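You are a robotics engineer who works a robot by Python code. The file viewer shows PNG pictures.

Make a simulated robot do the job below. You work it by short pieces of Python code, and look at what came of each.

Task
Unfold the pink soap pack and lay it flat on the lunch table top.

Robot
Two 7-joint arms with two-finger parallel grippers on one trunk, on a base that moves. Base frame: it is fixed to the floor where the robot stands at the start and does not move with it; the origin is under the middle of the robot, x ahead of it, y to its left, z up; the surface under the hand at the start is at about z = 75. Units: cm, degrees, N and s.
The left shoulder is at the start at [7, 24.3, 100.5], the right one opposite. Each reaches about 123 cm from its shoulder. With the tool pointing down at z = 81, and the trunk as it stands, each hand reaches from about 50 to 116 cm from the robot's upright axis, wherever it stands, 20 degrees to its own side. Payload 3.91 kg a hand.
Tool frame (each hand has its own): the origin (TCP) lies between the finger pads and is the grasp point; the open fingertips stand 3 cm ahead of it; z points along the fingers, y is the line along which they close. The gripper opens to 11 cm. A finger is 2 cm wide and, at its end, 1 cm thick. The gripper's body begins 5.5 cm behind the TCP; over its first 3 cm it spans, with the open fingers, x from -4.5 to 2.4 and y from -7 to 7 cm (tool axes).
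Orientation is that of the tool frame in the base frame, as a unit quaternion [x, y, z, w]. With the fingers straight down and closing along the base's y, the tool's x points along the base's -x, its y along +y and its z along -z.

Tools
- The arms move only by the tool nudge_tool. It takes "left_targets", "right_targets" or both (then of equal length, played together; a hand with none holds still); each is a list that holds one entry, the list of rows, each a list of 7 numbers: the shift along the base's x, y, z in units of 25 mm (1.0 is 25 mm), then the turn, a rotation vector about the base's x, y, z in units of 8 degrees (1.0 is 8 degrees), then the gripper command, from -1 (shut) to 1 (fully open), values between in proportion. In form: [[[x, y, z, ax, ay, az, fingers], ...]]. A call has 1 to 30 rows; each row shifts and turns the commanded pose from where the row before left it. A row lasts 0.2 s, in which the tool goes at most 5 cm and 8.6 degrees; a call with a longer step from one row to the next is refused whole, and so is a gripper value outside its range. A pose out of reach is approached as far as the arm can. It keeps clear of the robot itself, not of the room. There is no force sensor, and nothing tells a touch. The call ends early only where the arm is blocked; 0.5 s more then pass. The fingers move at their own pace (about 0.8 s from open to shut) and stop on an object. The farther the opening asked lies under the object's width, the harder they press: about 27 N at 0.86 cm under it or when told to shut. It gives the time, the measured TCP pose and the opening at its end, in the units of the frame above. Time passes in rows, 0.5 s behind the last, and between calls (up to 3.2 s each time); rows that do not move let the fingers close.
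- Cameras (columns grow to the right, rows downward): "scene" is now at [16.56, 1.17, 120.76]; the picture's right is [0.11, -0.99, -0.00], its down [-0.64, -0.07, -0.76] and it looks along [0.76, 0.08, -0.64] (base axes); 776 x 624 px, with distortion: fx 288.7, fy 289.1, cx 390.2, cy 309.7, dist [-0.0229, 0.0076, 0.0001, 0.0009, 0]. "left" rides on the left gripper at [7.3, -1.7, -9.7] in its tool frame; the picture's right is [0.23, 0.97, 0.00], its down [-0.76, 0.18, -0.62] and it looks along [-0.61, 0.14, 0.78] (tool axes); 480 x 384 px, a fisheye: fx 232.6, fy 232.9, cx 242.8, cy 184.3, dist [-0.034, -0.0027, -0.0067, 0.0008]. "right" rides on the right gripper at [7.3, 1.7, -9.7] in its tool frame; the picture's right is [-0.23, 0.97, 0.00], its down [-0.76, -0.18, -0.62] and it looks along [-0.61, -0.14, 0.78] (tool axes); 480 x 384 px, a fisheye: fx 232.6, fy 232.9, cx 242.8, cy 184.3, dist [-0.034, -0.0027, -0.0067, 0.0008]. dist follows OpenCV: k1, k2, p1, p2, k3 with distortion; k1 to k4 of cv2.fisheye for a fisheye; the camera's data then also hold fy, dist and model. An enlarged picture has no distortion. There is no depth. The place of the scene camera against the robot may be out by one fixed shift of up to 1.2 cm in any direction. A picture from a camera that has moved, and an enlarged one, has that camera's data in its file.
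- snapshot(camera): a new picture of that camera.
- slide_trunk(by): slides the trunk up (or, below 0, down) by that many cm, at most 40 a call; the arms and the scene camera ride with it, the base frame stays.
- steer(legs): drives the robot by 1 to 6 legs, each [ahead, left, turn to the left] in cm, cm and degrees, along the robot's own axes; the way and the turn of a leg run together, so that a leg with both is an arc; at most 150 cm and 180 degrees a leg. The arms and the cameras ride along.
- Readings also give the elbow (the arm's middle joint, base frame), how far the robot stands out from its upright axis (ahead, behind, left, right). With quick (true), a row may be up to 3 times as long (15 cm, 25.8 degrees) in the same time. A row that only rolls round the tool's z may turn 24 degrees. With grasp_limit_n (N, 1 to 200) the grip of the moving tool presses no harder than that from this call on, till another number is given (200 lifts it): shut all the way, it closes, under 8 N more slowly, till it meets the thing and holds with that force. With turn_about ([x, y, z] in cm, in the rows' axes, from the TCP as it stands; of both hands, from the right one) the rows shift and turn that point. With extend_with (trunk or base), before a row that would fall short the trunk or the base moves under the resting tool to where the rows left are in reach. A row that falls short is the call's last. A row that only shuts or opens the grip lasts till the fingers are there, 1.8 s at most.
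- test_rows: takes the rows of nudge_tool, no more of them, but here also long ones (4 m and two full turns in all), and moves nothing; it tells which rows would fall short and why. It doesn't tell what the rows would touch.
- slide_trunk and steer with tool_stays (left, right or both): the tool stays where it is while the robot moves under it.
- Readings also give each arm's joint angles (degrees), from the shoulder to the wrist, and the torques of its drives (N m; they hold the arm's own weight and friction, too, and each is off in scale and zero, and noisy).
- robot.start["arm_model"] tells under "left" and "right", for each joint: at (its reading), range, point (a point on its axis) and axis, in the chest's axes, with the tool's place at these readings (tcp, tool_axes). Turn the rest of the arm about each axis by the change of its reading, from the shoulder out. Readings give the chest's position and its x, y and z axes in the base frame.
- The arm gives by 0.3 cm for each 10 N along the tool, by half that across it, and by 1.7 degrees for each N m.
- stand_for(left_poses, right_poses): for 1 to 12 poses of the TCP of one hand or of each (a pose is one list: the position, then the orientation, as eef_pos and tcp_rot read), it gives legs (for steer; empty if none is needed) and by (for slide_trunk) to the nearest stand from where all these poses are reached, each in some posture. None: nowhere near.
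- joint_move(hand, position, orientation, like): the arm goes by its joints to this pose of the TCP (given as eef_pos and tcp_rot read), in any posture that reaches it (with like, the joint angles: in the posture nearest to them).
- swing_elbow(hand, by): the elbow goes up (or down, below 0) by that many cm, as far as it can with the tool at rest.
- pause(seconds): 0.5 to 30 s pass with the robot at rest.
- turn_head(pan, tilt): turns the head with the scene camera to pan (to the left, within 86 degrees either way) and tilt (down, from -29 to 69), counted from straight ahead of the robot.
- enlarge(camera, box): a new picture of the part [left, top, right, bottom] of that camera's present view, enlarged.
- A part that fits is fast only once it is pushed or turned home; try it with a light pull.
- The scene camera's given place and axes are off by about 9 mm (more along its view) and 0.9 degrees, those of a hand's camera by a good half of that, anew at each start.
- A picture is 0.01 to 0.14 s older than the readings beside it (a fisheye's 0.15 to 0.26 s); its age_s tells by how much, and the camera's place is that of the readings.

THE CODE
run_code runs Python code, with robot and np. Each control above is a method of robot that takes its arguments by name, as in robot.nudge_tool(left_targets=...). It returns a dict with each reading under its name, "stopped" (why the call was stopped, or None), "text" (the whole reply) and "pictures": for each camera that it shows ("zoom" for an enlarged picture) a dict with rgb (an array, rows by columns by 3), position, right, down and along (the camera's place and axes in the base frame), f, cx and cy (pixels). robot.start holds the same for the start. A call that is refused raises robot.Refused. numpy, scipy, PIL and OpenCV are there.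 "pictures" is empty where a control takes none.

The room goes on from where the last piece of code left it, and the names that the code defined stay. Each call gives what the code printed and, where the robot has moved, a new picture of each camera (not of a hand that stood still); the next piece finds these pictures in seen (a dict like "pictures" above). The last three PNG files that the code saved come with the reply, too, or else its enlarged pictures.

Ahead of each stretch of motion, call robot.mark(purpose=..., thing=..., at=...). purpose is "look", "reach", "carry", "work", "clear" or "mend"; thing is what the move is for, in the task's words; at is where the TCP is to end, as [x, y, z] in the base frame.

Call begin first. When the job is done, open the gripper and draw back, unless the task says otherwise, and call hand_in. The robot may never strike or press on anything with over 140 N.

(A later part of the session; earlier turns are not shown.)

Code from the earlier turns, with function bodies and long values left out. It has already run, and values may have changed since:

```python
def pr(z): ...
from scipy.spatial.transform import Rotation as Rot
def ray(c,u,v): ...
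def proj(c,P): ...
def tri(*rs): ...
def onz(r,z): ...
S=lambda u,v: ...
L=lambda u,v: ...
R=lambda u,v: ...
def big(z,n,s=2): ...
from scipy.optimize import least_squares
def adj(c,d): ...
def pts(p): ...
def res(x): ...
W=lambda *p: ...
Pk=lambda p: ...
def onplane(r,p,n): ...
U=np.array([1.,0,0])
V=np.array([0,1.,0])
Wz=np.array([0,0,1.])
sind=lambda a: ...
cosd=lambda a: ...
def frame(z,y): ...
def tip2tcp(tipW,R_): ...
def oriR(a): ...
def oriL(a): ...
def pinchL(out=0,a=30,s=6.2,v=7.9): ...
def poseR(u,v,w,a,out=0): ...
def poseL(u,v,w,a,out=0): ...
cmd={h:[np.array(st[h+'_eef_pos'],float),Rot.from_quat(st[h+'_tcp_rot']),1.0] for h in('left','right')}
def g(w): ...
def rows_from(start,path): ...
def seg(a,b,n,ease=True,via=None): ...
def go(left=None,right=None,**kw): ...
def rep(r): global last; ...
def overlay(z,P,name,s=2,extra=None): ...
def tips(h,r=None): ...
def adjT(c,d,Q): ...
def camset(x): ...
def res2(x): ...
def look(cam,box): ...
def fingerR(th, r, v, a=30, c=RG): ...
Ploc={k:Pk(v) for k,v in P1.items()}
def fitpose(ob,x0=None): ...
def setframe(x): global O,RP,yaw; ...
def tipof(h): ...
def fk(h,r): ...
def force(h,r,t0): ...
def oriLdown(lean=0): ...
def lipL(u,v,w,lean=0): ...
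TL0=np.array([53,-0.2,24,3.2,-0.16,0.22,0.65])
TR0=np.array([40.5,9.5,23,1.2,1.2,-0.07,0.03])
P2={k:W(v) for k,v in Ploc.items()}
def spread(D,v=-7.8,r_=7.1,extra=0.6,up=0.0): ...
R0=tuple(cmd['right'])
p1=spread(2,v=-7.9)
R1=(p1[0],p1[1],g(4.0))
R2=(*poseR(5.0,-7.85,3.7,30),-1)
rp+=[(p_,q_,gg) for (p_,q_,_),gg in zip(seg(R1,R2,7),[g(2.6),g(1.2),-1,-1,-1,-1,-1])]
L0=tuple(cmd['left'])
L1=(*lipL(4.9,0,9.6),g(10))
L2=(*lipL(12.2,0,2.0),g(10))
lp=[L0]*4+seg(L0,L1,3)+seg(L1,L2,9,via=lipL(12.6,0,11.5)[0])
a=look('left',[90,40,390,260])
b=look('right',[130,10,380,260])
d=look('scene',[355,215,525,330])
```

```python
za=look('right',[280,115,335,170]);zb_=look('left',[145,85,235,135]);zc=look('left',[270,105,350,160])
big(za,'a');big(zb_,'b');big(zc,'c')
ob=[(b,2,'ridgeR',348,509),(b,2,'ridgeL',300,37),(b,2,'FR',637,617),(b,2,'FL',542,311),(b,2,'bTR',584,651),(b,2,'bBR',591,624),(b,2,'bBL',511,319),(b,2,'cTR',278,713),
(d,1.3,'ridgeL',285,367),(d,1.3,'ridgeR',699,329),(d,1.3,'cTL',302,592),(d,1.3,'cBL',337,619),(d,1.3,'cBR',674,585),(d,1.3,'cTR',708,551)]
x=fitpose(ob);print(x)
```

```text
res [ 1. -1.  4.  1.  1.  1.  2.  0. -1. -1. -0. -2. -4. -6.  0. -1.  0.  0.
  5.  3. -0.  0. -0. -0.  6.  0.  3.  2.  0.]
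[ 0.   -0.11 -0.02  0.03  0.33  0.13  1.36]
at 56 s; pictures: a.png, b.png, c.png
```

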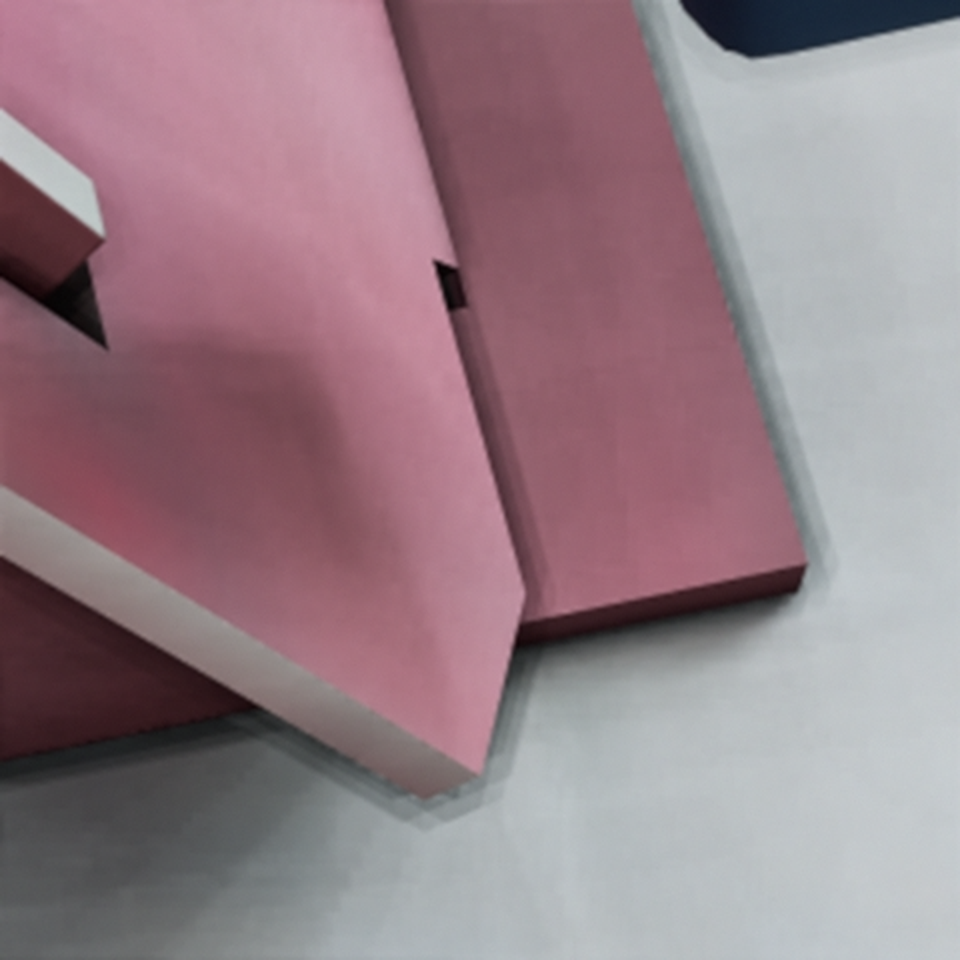

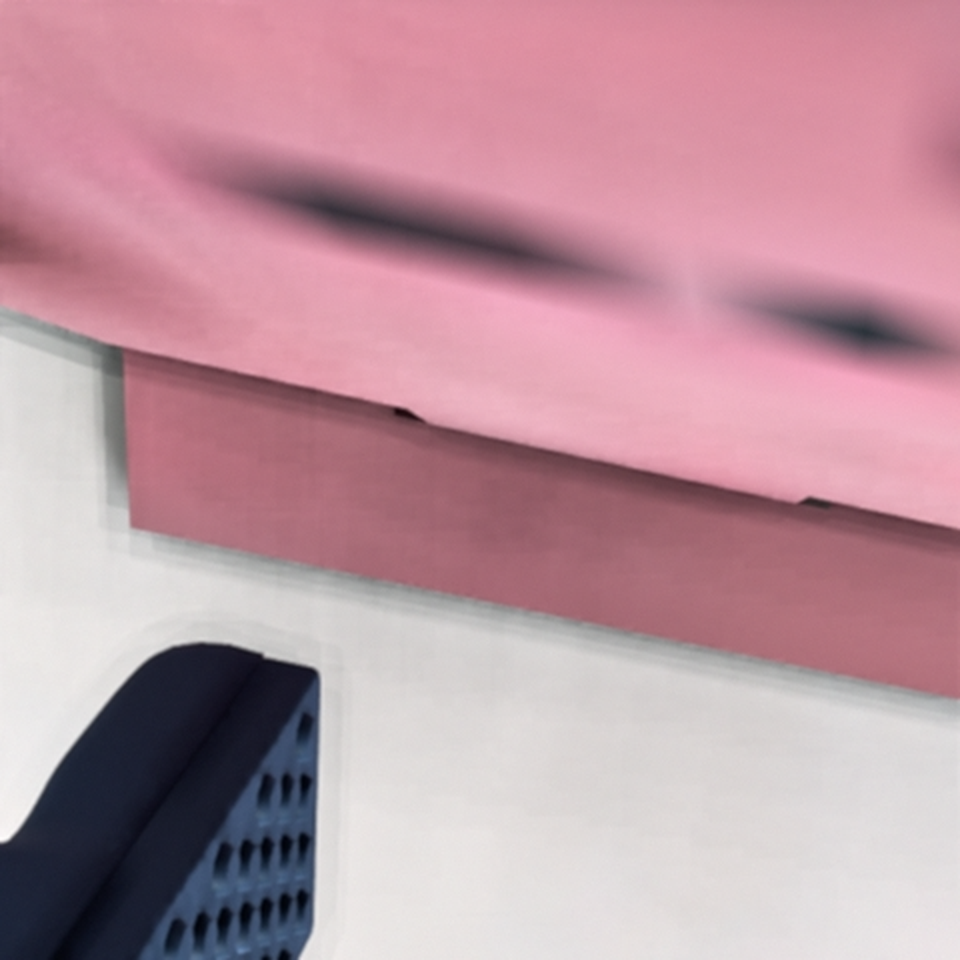

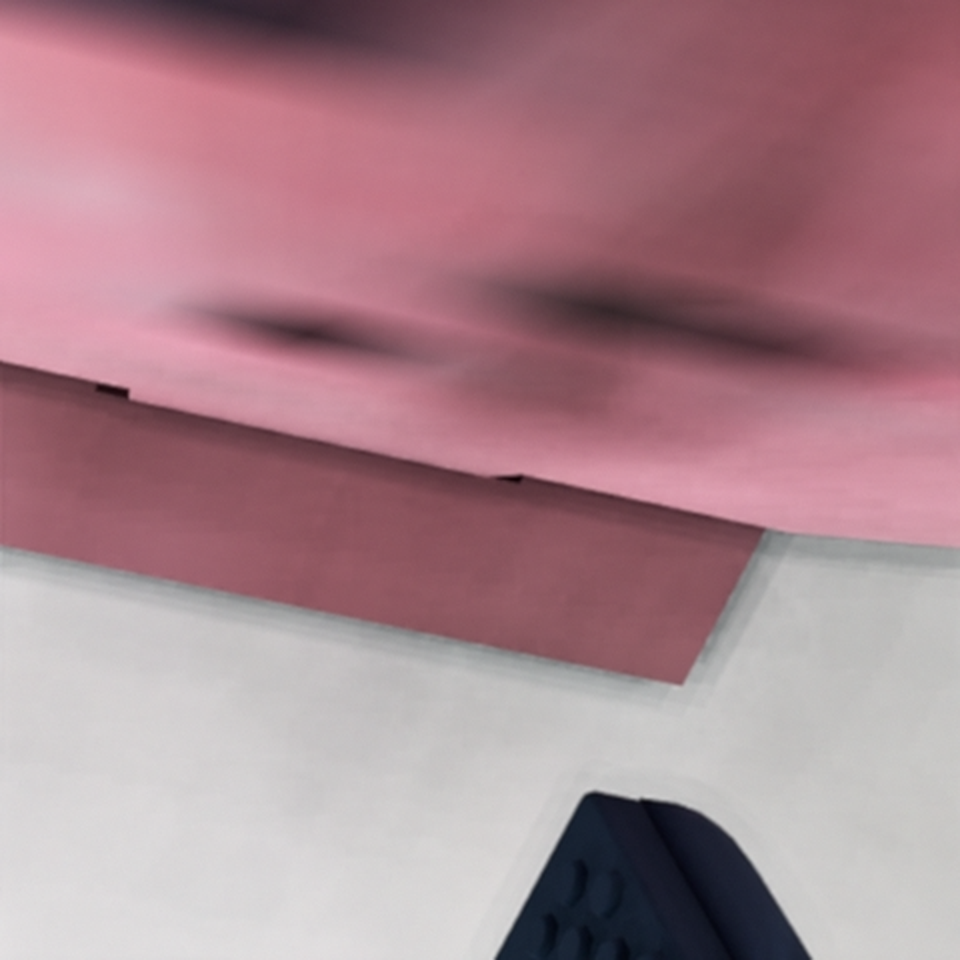

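```python
setframe(x*[1,1,1,0,0,1,0]);P2={k:W(v) for k,v in Ploc.items()}
La=(*lipL(12.05,0.1,0.2),g(10));Lb_=(*lipL(12.05,0.1,-1.55),g(10))
Ra=(*poseR(5.0,-7.75,4.5,30),-1);Rb=(*poseR(3.95,-7.75,5.25,30),-1)
robot.mark(purpose='work',thing='pink soap pack',at=[float(v) for v in Rb[0]])
r=go(seg(cmd['left'],La,3)+seg(La,Lb_,4),seg(cmd['right'],Ra,4)+[Ra]*3+seg(Ra,Rb,5))
print(force('left',last,TL0),force('right',last,TR0))
a=look('left',[130,90,360,190]);b=look('right',[130,10,380,260]);c=look('right',[255,95,345,185])
overlay(a,{},'a');overlay(b,P2,'b');overlay(c,{},'c')
```

```text
frame [70.59 -4.59 75.36] 13.523226550126122
stopped None t 59.3
left tcp [82.16 -1.82 78.25] err [-0.12 -0.15  1.44] rot [-0.27  0.31 -1.48] tip(pack) [11.88 -0.02 -0.11] w 9.98 
   elbow [57.96, 41.69, 106.83] q [97.7, 22.7, -103.6, 90.2, 97.1, -79.1, 78.0] tq [34.26, 4.28, 8.43, 0.57, -2.04, 0.74, 1.2]
right tcp [ 76.77 -13.68  81.84] err [-0.08  0.05 -0.27] rot [-0.29 -0.43 -0.34] tip(pack) [ 3.91 -7.7   4.96] w 0.0 
   elbow [42.44, -62.62, 85.87] q [65.2, 48.4, -64.7, 98.9, 126.4, -67.0, 114.7] tq [44.25, 11.82, 27.06, 5.41, 3.29, -1.69, 0.01]
(array([  9.76,  -0.1 , -28.75]), array([ 0.43,  1.57, -0.33,  0.4 ,  0.12,  0.17,  0.55])) (array([-11.25,  -3.19,   8.9 ]), array([-0.44,  0.  ,  0.16, -0.04,  0.01,  0.  , -0.02]))
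at 59 s; pictures: scene, right, left, a.png, b.png, c.png
```

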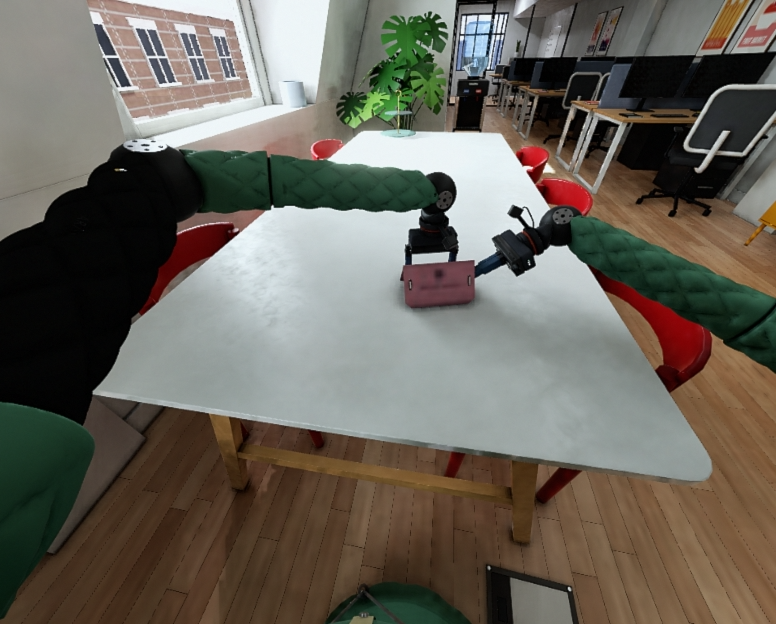

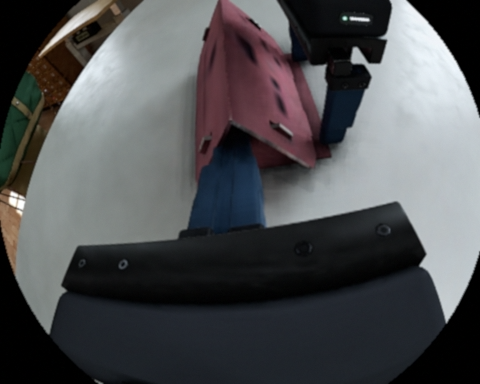

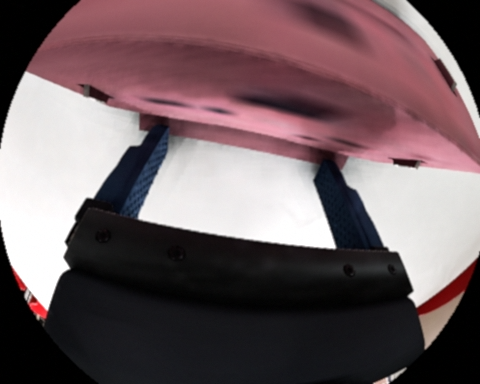

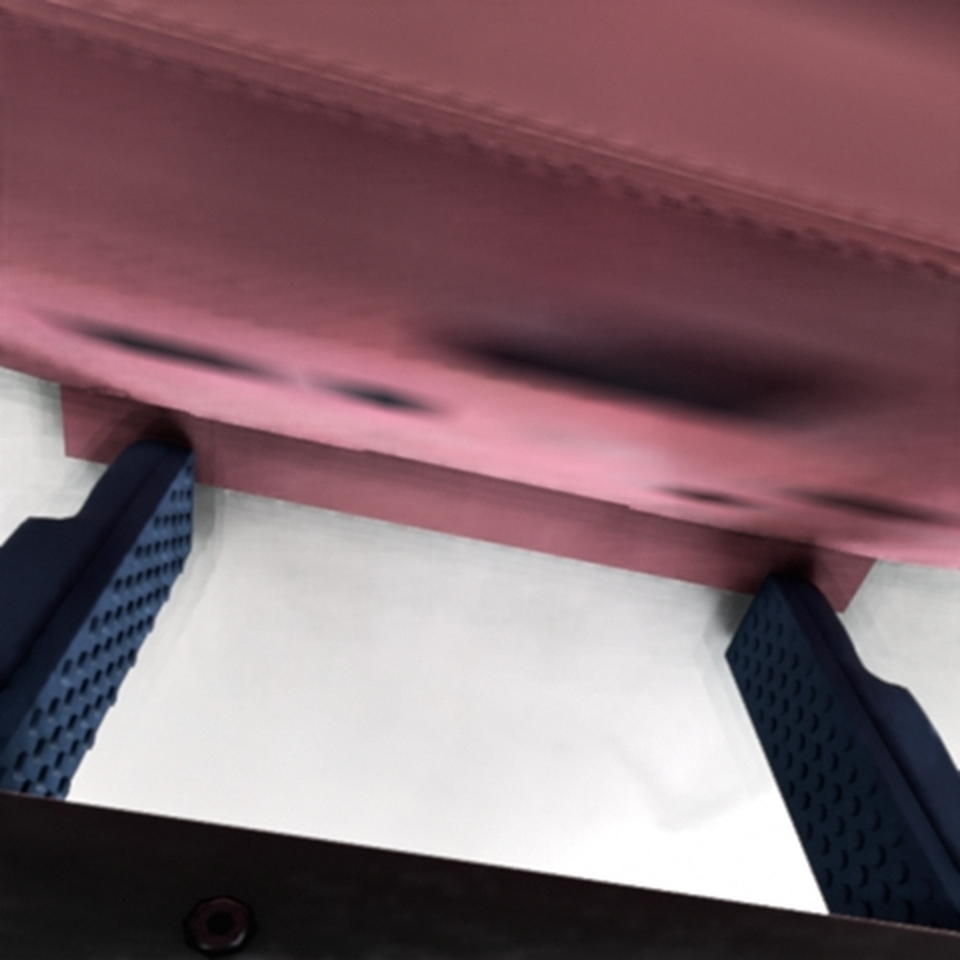

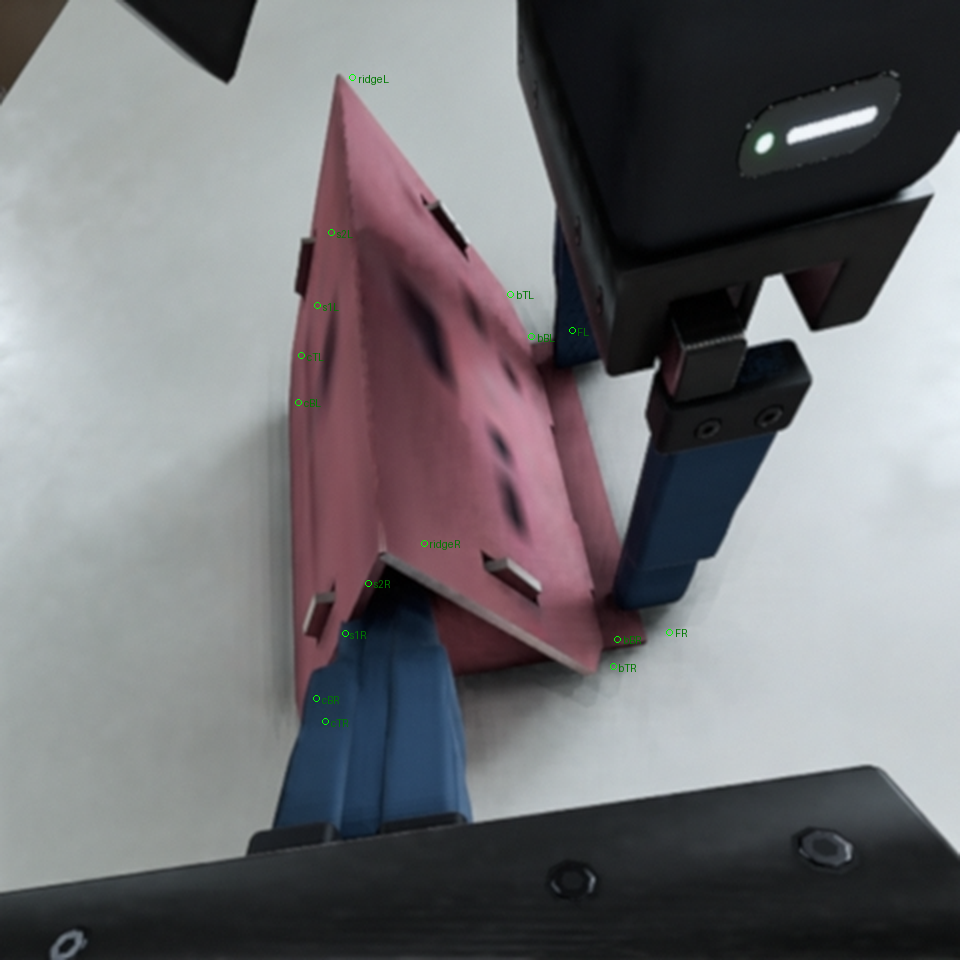

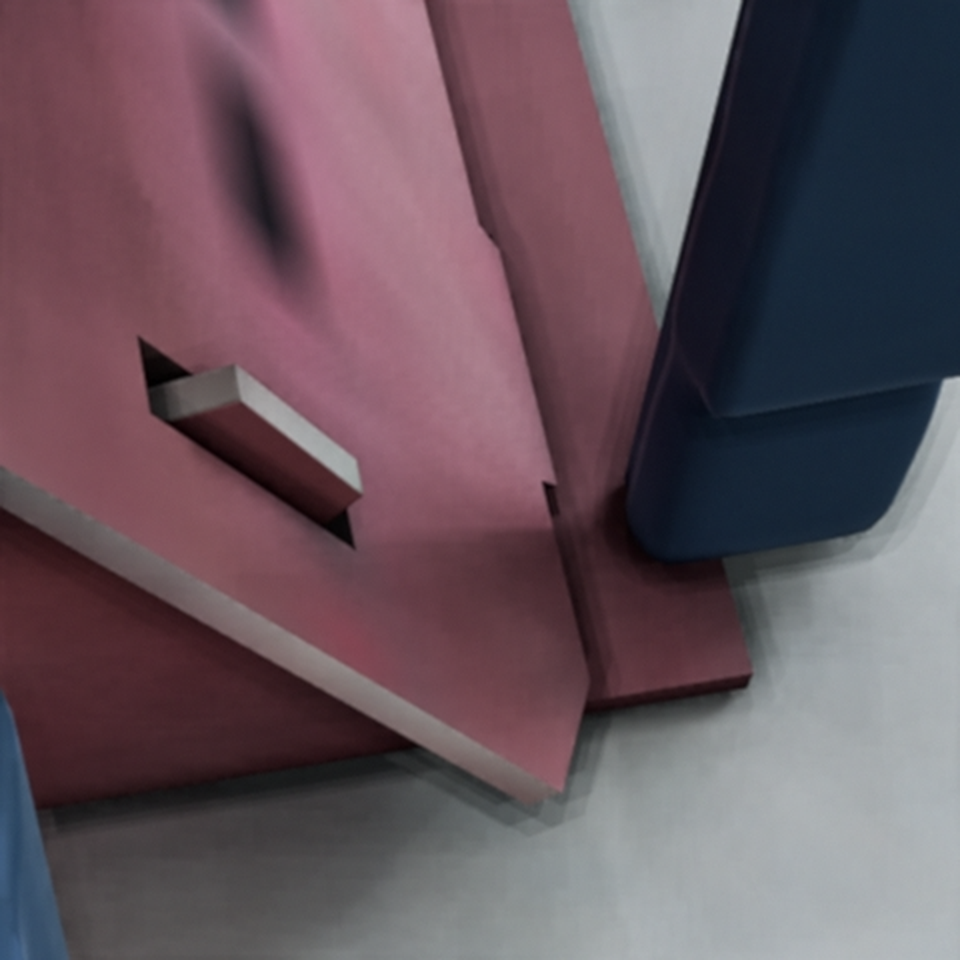

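```python
zd=look('right',[265,115,335,175]);big(zd,'a')
def bp(z,uv,v): return onplane(ray(z,(uv[0]+.5)/2-.5,(uv[1]+.5)/2-.5),(0,v,0),(0,1,0))
eb=np.array([-0.52,0,0.854]);nb=np.array([0.854,0,0.52])
for n,z,tab,slot,bb,fr,dv in(('before',za,(105,239),(108,349),(526,595),(806,563),0),('now',c,(362,496),(355,548),(588,684),(752,672),0)):
    F=onplane(ray(z,fr[0]/2,fr[1]/2),(0,0,0),(0,0,1));v0=F[1]
    t=bp(z,tab,v0);s_=bp(z,slot,v0-0.15);B=bp(z,bb,v0)
    print(n,'FR',F,'slot-tab along',(s_-t)@eb,'normal',(s_-t)@nb,'corner-FR',B-F,'slot-FR',s_-F,'tab-FR',t-F)
```

```text
before FR [11.74 -7.04  0.  ] slot-tab along -0.46579289182244515 normal -0.31255193450889374 corner-FR [-1.39  0.    0.25] slot-FR [-3.44 -0.15  3.41] tab-FR [-3.42  0.    3.97]
now FR [11.   -7.19  0.  ] slot-tab along -0.3301242315211588 normal -0.2854453662305281 corner-FR [-1.43  0.    0.39] slot-FR [-3.48 -0.15  3.68] tab-FR [-3.41  0.    4.11]
at 59 s; pictures: a.png
```

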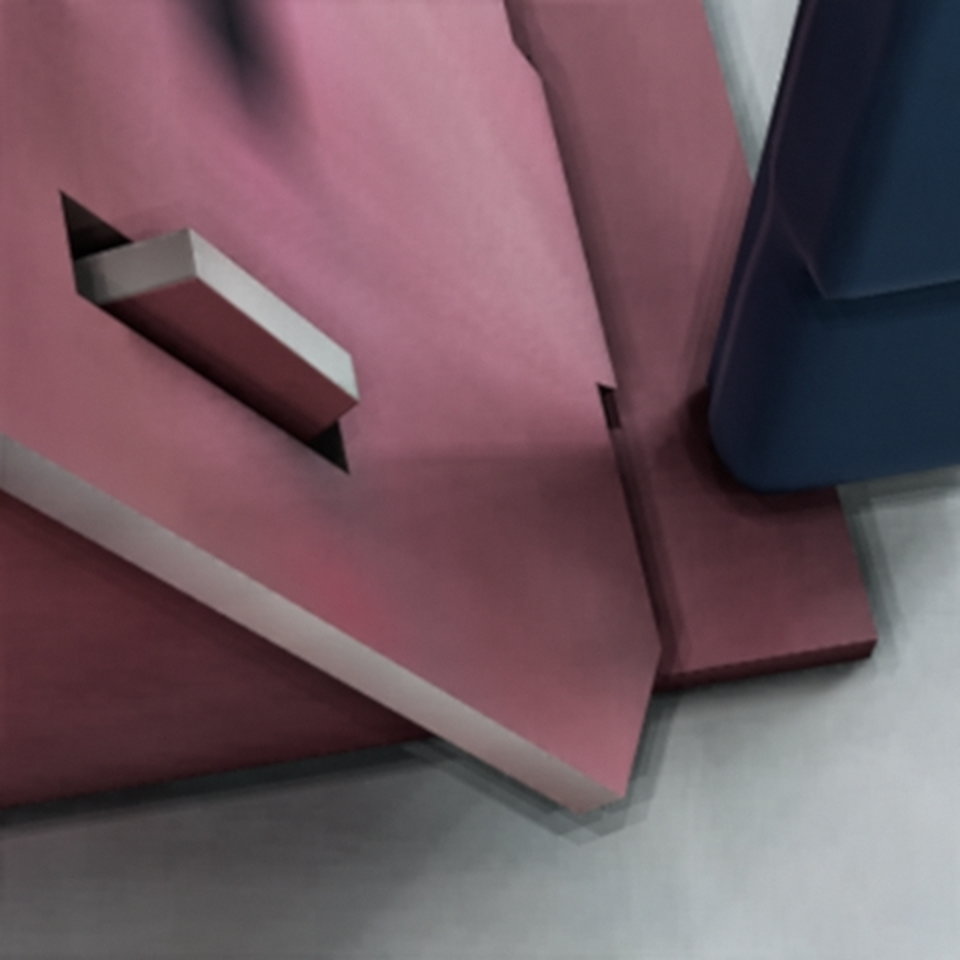

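```python
Rs=(*poseR(4.7,-7.8,0.9,30),g(4.0))
pp=seg(cmd['right'],Rs,7,via=poseR(4.8,-7.8,4.2,30)[0])
pp=[(p,q,gg) for (p,q,_),gg in zip(pp,[-1,-1,-1,-1,g(1.3),g(2.8),g(4.0)])]
for du,w in((0.05,4.9),(0.12,5.7),(0.2,6.5),(0.25,6.9)):
    pp.append((*poseR(4.7+du,-7.75,0.9+du/2,30),g(w)))
Lb_=(*lipL(12.05,0.1,-1.15),g(10))
robot.mark(purpose='work',thing='pink soap pack',at=[float(v) for v in pp[-1][0]])
r=go([tuple(cmd['left'])]*3+[Lb_],pp)
print(force('left',last,TL0),force('right',last,TR0))
a=look('left',[130,90,360,190]);b=look('right',[130,10,380,260]);c=look('right',[260,70,340,160])
overlay(a,{},'a');overlay(b,P2,'b');overlay(c,{},'c')
```

```text
stopped None t 61.6
left tcp [82.15 -1.68 78.31] err [-0.13 -0.01  1.1 ] rot [-0.14  0.21 -0.67] tip(pack) [11.91  0.12 -0.05] w 9.98 
   elbow [57.86, 42.01, 106.51] q [97.9, 22.8, -103.5, 90.3, 97.1, -79.3, 78.7] tq [39.11, 3.0, 12.7, 2.49, -0.95, 0.07, 1.12]
right tcp [ 77.91 -13.53  77.89] err [ 0.09 -0.04  0.01] rot [ 0.07 -0.06 -0.25] tip(pack) [ 5.04 -7.81  1.03] w 6.62 
   elbow [42.77, -61.67, 84.46] q [63.9, 47.4, -66.4, 96.4, 126.8, -66.2, 111.4] tq [41.01, 11.36, 23.46, 2.63, 1.94, -1.37, 0.04]
(array([  4.12,   1.81, -19.96]), array([ 0.16,  1.13, -0.16,  0.14,  0.1 ,  0.12,  0.47])) (array([-6.76, -2.47,  2.61]), array([ 0.04, -0.15, -0.13, -0.46,  0.04, -0.02,  0.01]))
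at 62 s; pictures: scene, right, a.png, b.png, c.png
```

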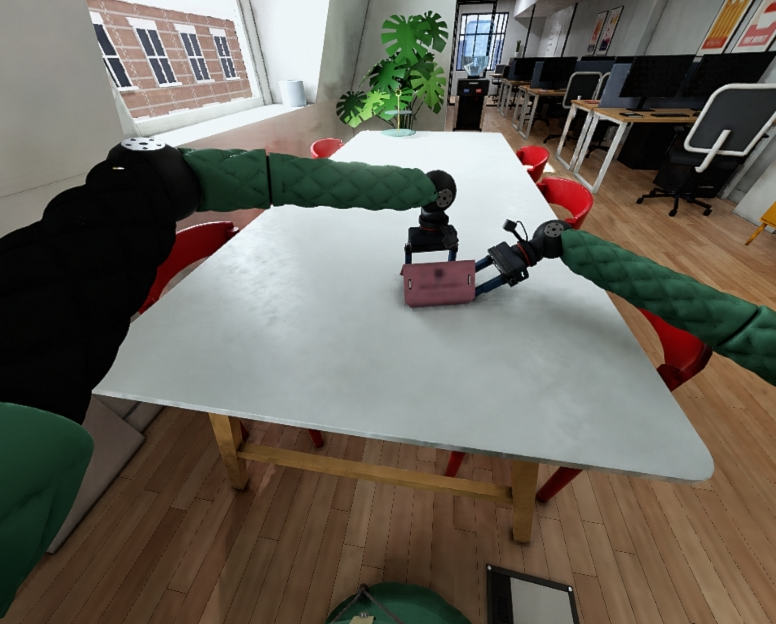

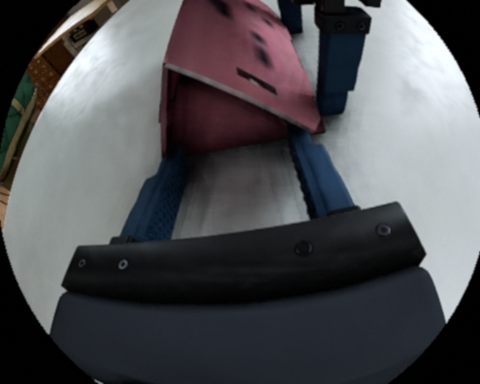

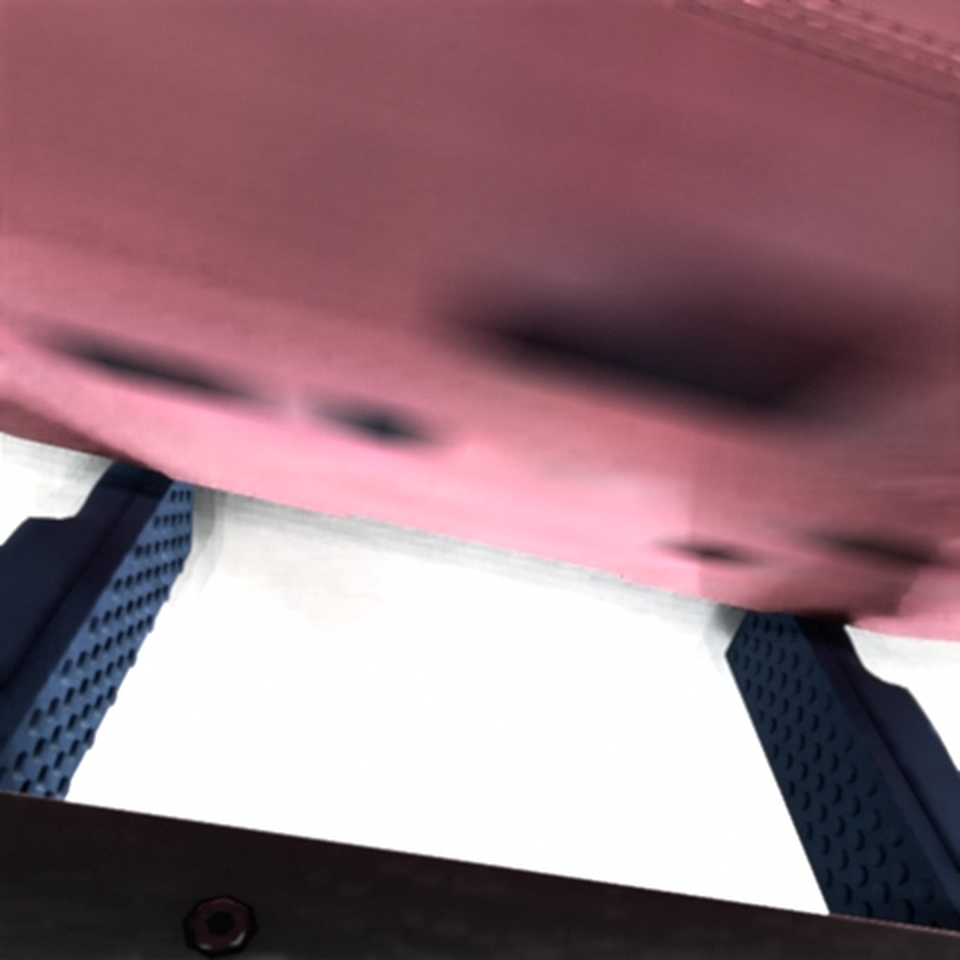

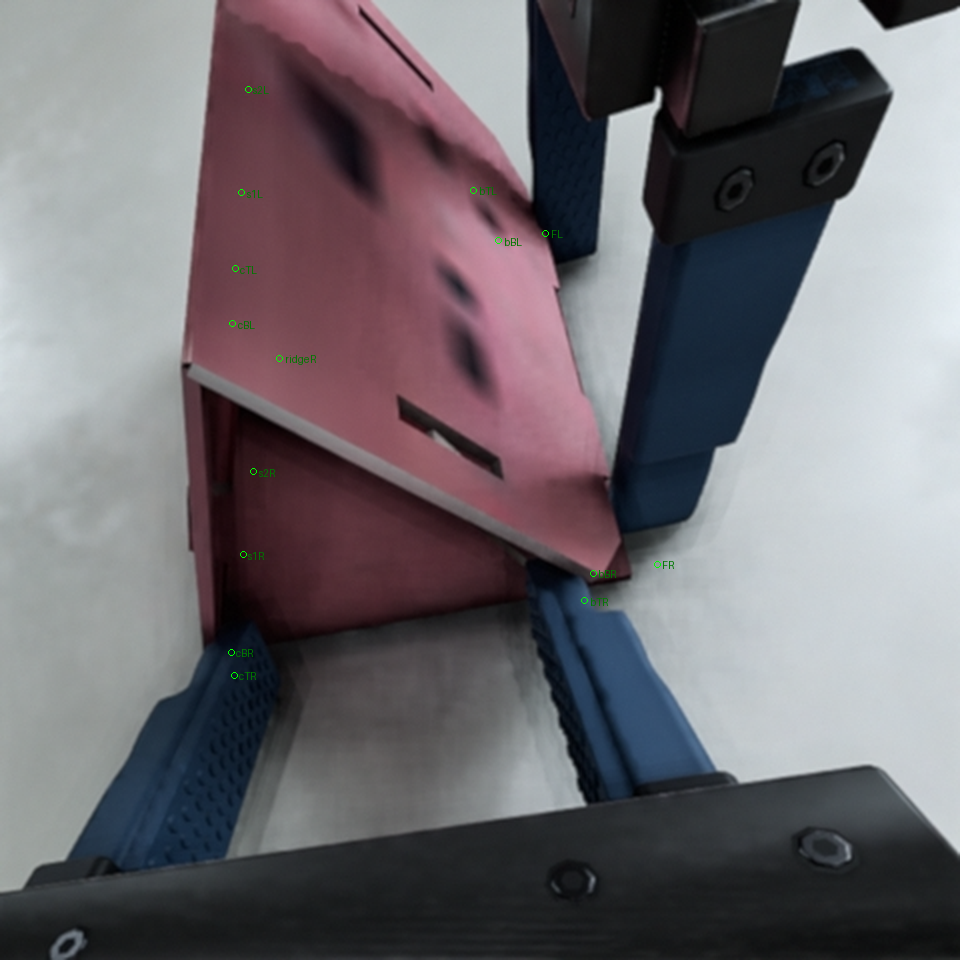

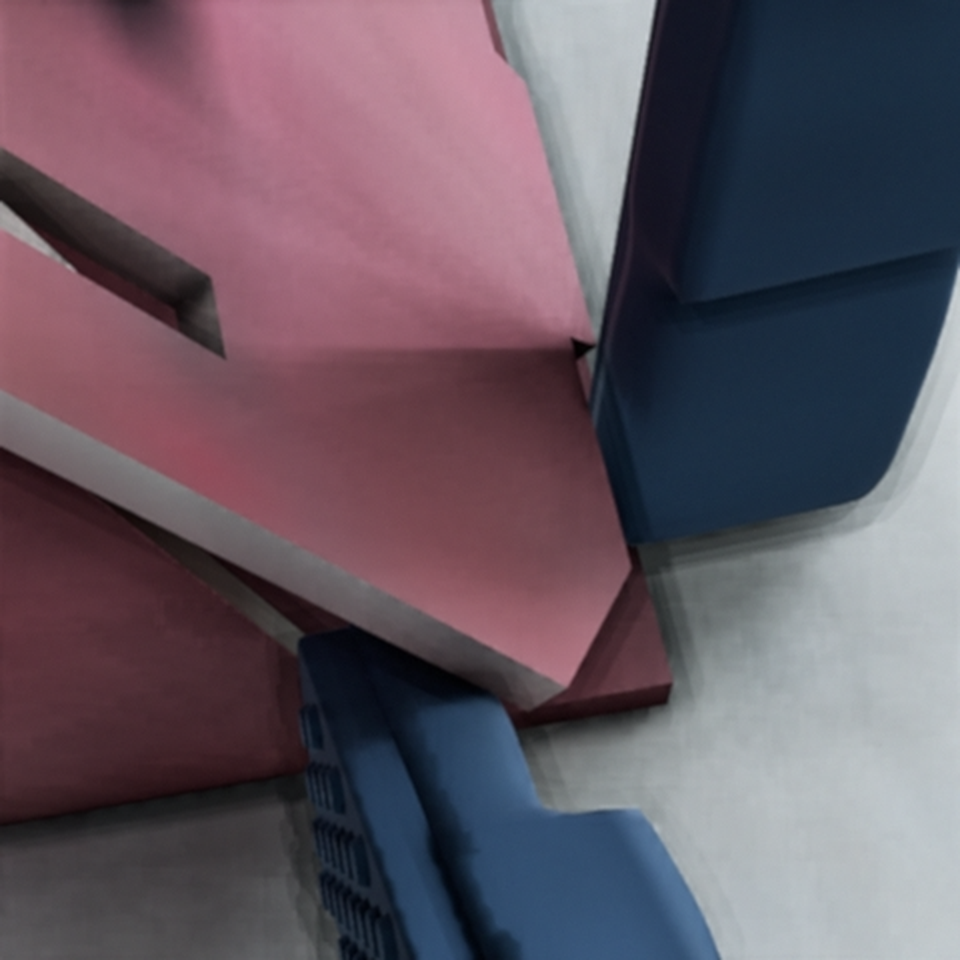

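```python
H0=np.array([0.13,0,-0.13]);A3=np.array([5.11,0,8.45])
def model(phi,dl,tR=0,tL=0):
    # phi: opening of the foot crease, dl: opening of the ridge (degrees from the shut pack)
    P={}
    R1=Rot.from_rotvec([0,-np.radians(phi),0]);R2=Rot.from_rotvec([0,-np.radians(dl),0])
    for k,p in Ploc.items():
        p=p.copy()
        if k[0]=='b': p=R2.apply(p-A3)+A3
        if k[0] in 'brs' or k[:2]=='cT': p=R1.apply(p-H0)+H0
        P[k]=p
    return P
def fit2(ob,x0=(0,0,0,5,5),pitch=False):
    def rr(x):
        P=model(x[3],x[4]);Rz=Rot.from_euler('z',x[2],degrees=True);r=[]
        for c,s,n,u,v in ob: r+=list(((proj(c,W(Rz.apply(P[n])+[x[0],x[1],0]))[0]+.5)*s-.5-[u,v])/4)
        return np.array(r)
    f=least_squares(rr,np.array(x0,float),loss='soft_l1');print('res',np.round(f.fun*4));return f.x
d=look('scene',[355,215,525,330]);big(d,'c',1.3)
ob=[(b,2,'ridgeR',187,362),(b,2,'FR',631,573),(b,2,'bTR',590,575),(b,2,'bBR',620,541),(c,2,'FR',671,684),(c,2,'bTR',567,686),(c,2,'bBR',632,568)]
x=fit2(ob);print(x);print(model(x[3],x[4]))
a=look('left',[0,0,480,200]);big(a,'a')
```

```text
res [ 3.  0.  1.  2. 12. -1.  1.  1. -0.  3. -1. -5. -2.  1.]
[-0.42  0.21 -1.93  2.57  8.73]
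{'ridgeL': array([4.71, 8.38, 8.83]), 'cBL': array([0.  , 7.05, 0.  ]), 'cTL': array([0.55, 8.38, 1.04]), 'FL': array([11.72,  7.05,  0.  ]), 'bTL': array([10.45,  8.38,  2.41]), 'bBL': array([11.22,  7.05,  1.55]), 's1L': array([2.  , 6.96, 3.76]), 's2L': array([3.15, 6.96, 5.9 ]), 'ridgeR': array([ 4.71, -8.38,  8.83]), 'cBR': array([-0.  , -7.05,  0.  ]), 'cTR': array([ 0.55, -8.38,  1.04]), 'FR': array([11.72, -7.05,  0.  ]), 'bTR': array([10.45, -8.38,  2.41]), 'bBR': array([11.22, -7.05,  1.55]), 's1R': array([ 2.  , -6.96,  3.76]), 's2R': array([ 3.15, -6.96,  5.9 ])}
at 62 s; pictures: c.png, a.png
```

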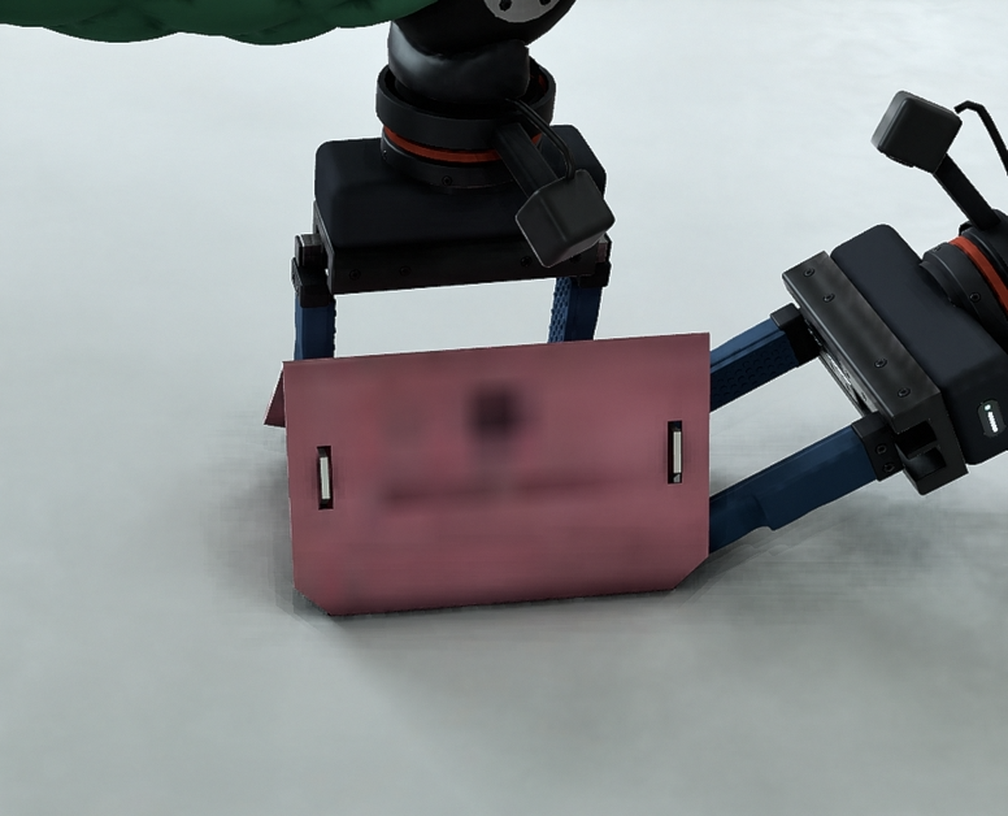

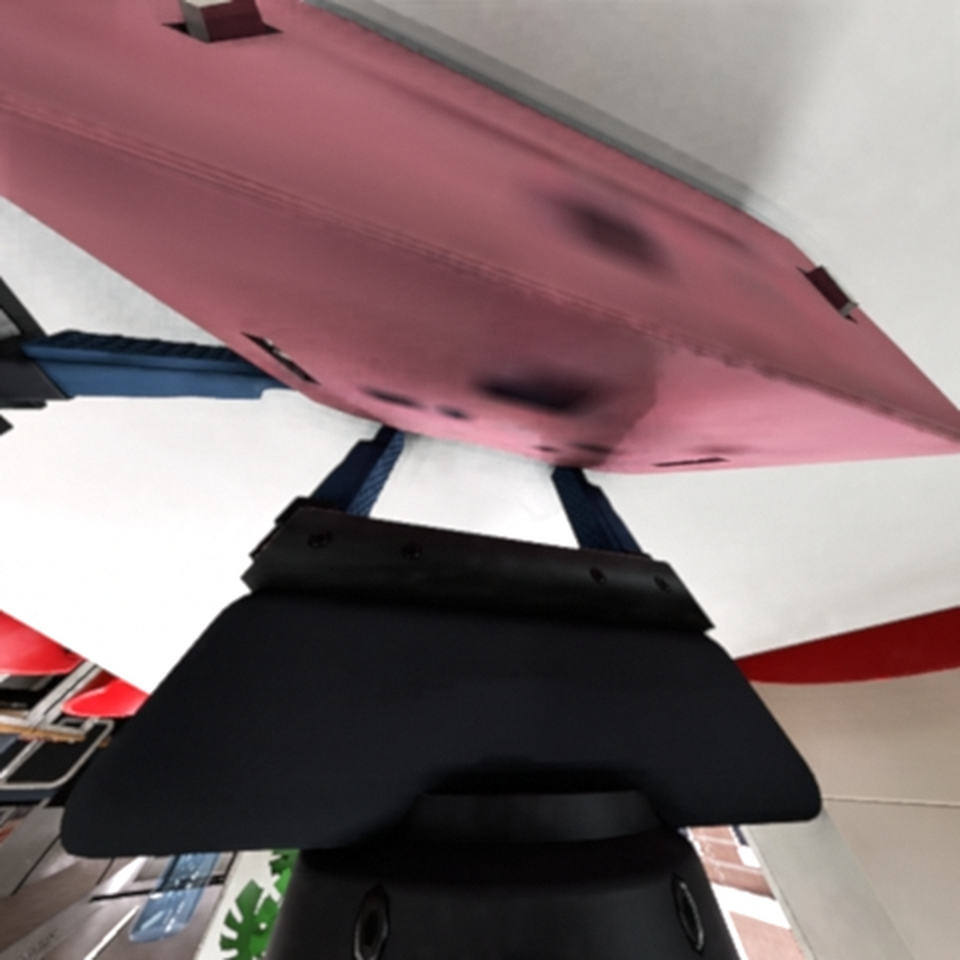

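```python
Rg=np.array([4.0,8.65]);cb=np.array([5.25,-6.2]);cf=np.array([-3.15,-6.2])
def spread2(D,extra=0.3,v=-7.75):
    b_=np.array([cb[0]*cosd(D)-cb[1]*sind(D),cb[0]*sind(D)+cb[1]*cosd(D)]);ch=b_-cf;an=np.degrees(np.arctan2(ch[1],ch[0]))
    c_=Rg+(b_+cf)/2-1.42*np.array([-sind(an),cosd(an)])
    Ry=Rot.from_rotvec([0,-np.radians(an),0])
    R_=frame(Ry.apply(V*cosd(30)-Wz*sind(30)),Ry.apply(U))
    return tip2tcp(W(c_[0],v,c_[1]),R_),R_,g(min(11,np.linalg.norm(ch)-1.8+extra))
L0=tuple(cmd['left']);L1=(*lipL(12.2,0.1,0.3),g(10));L2=(*lipL(16.8,0,4.5),g(10))
lp=[(*lipL(12.05,0.1,-0.5),g(10)),L1]+seg(L1,L2,6)
rp=[tuple(cmd['right'])]*4+[spread2(D) for D in (3.5,7.5,12,16,19)]
robot.mark(purpose='work',thing='pink soap pack',at=[float(v) for v in rp[-1][0]])
r=go(lp,rp);print('asked',(rp[-1][2]+1)*5.5)
print(force('left',last,TL0),force('right',last,TR0))
a=look('left',[60,10,420,250]);b=look('right',[110,10,380,270]);d=look('scene',[355,215,525,330])
overlay(a,P2,'a');overlay(b,P2,'b');overlay(d,P2,'c',1.3)
```

```text
stopped None t 63.9
left tcp [86.79 -0.48 83.1 ] err [-0.13  0.18  0.24] rot [ 0.25 -0.2  -0.2 ] tip(pack) [16.73  0.22  4.74] w 10.0 
   elbow [58.03, 40.94, 108.26] q [99.8, 21.9, -101.7, 83.8, 99.3, -82.7, 73.8] tq [54.46, -0.72, 23.44, 5.28, -0.29, 0.43, 0.52]
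right tcp [ 78.79 -13.34  79.02] err [ 0.04 -0.07  0.11] rot [-0.06 -0.25  0.1 ] tip(pack) [ 6.23 -7.83  2.19] w 8.84 
   elbow [42.22, -62.11, 84.21] q [62.5, 48.0, -63.8, 98.2, 123.6, -61.8, 103.9] tq [39.5, 10.11, 22.67, 2.07, 1.23, -0.11, 0.04]
asked 8.837201640875994
(array([ 0.12, -0.83, -0.18]), array([ 1.54, -0.01, -0.71,  2.01, -0.16,  0.03, -0.13])) (array([-0.54,  0.01, -0.18]), array([-0.76,  0.58, -0.12,  0.69,  0.01,  0.08,  0.01]))
at 64 s; pictures: scene, right, left, a.png, b.png, c.png
```

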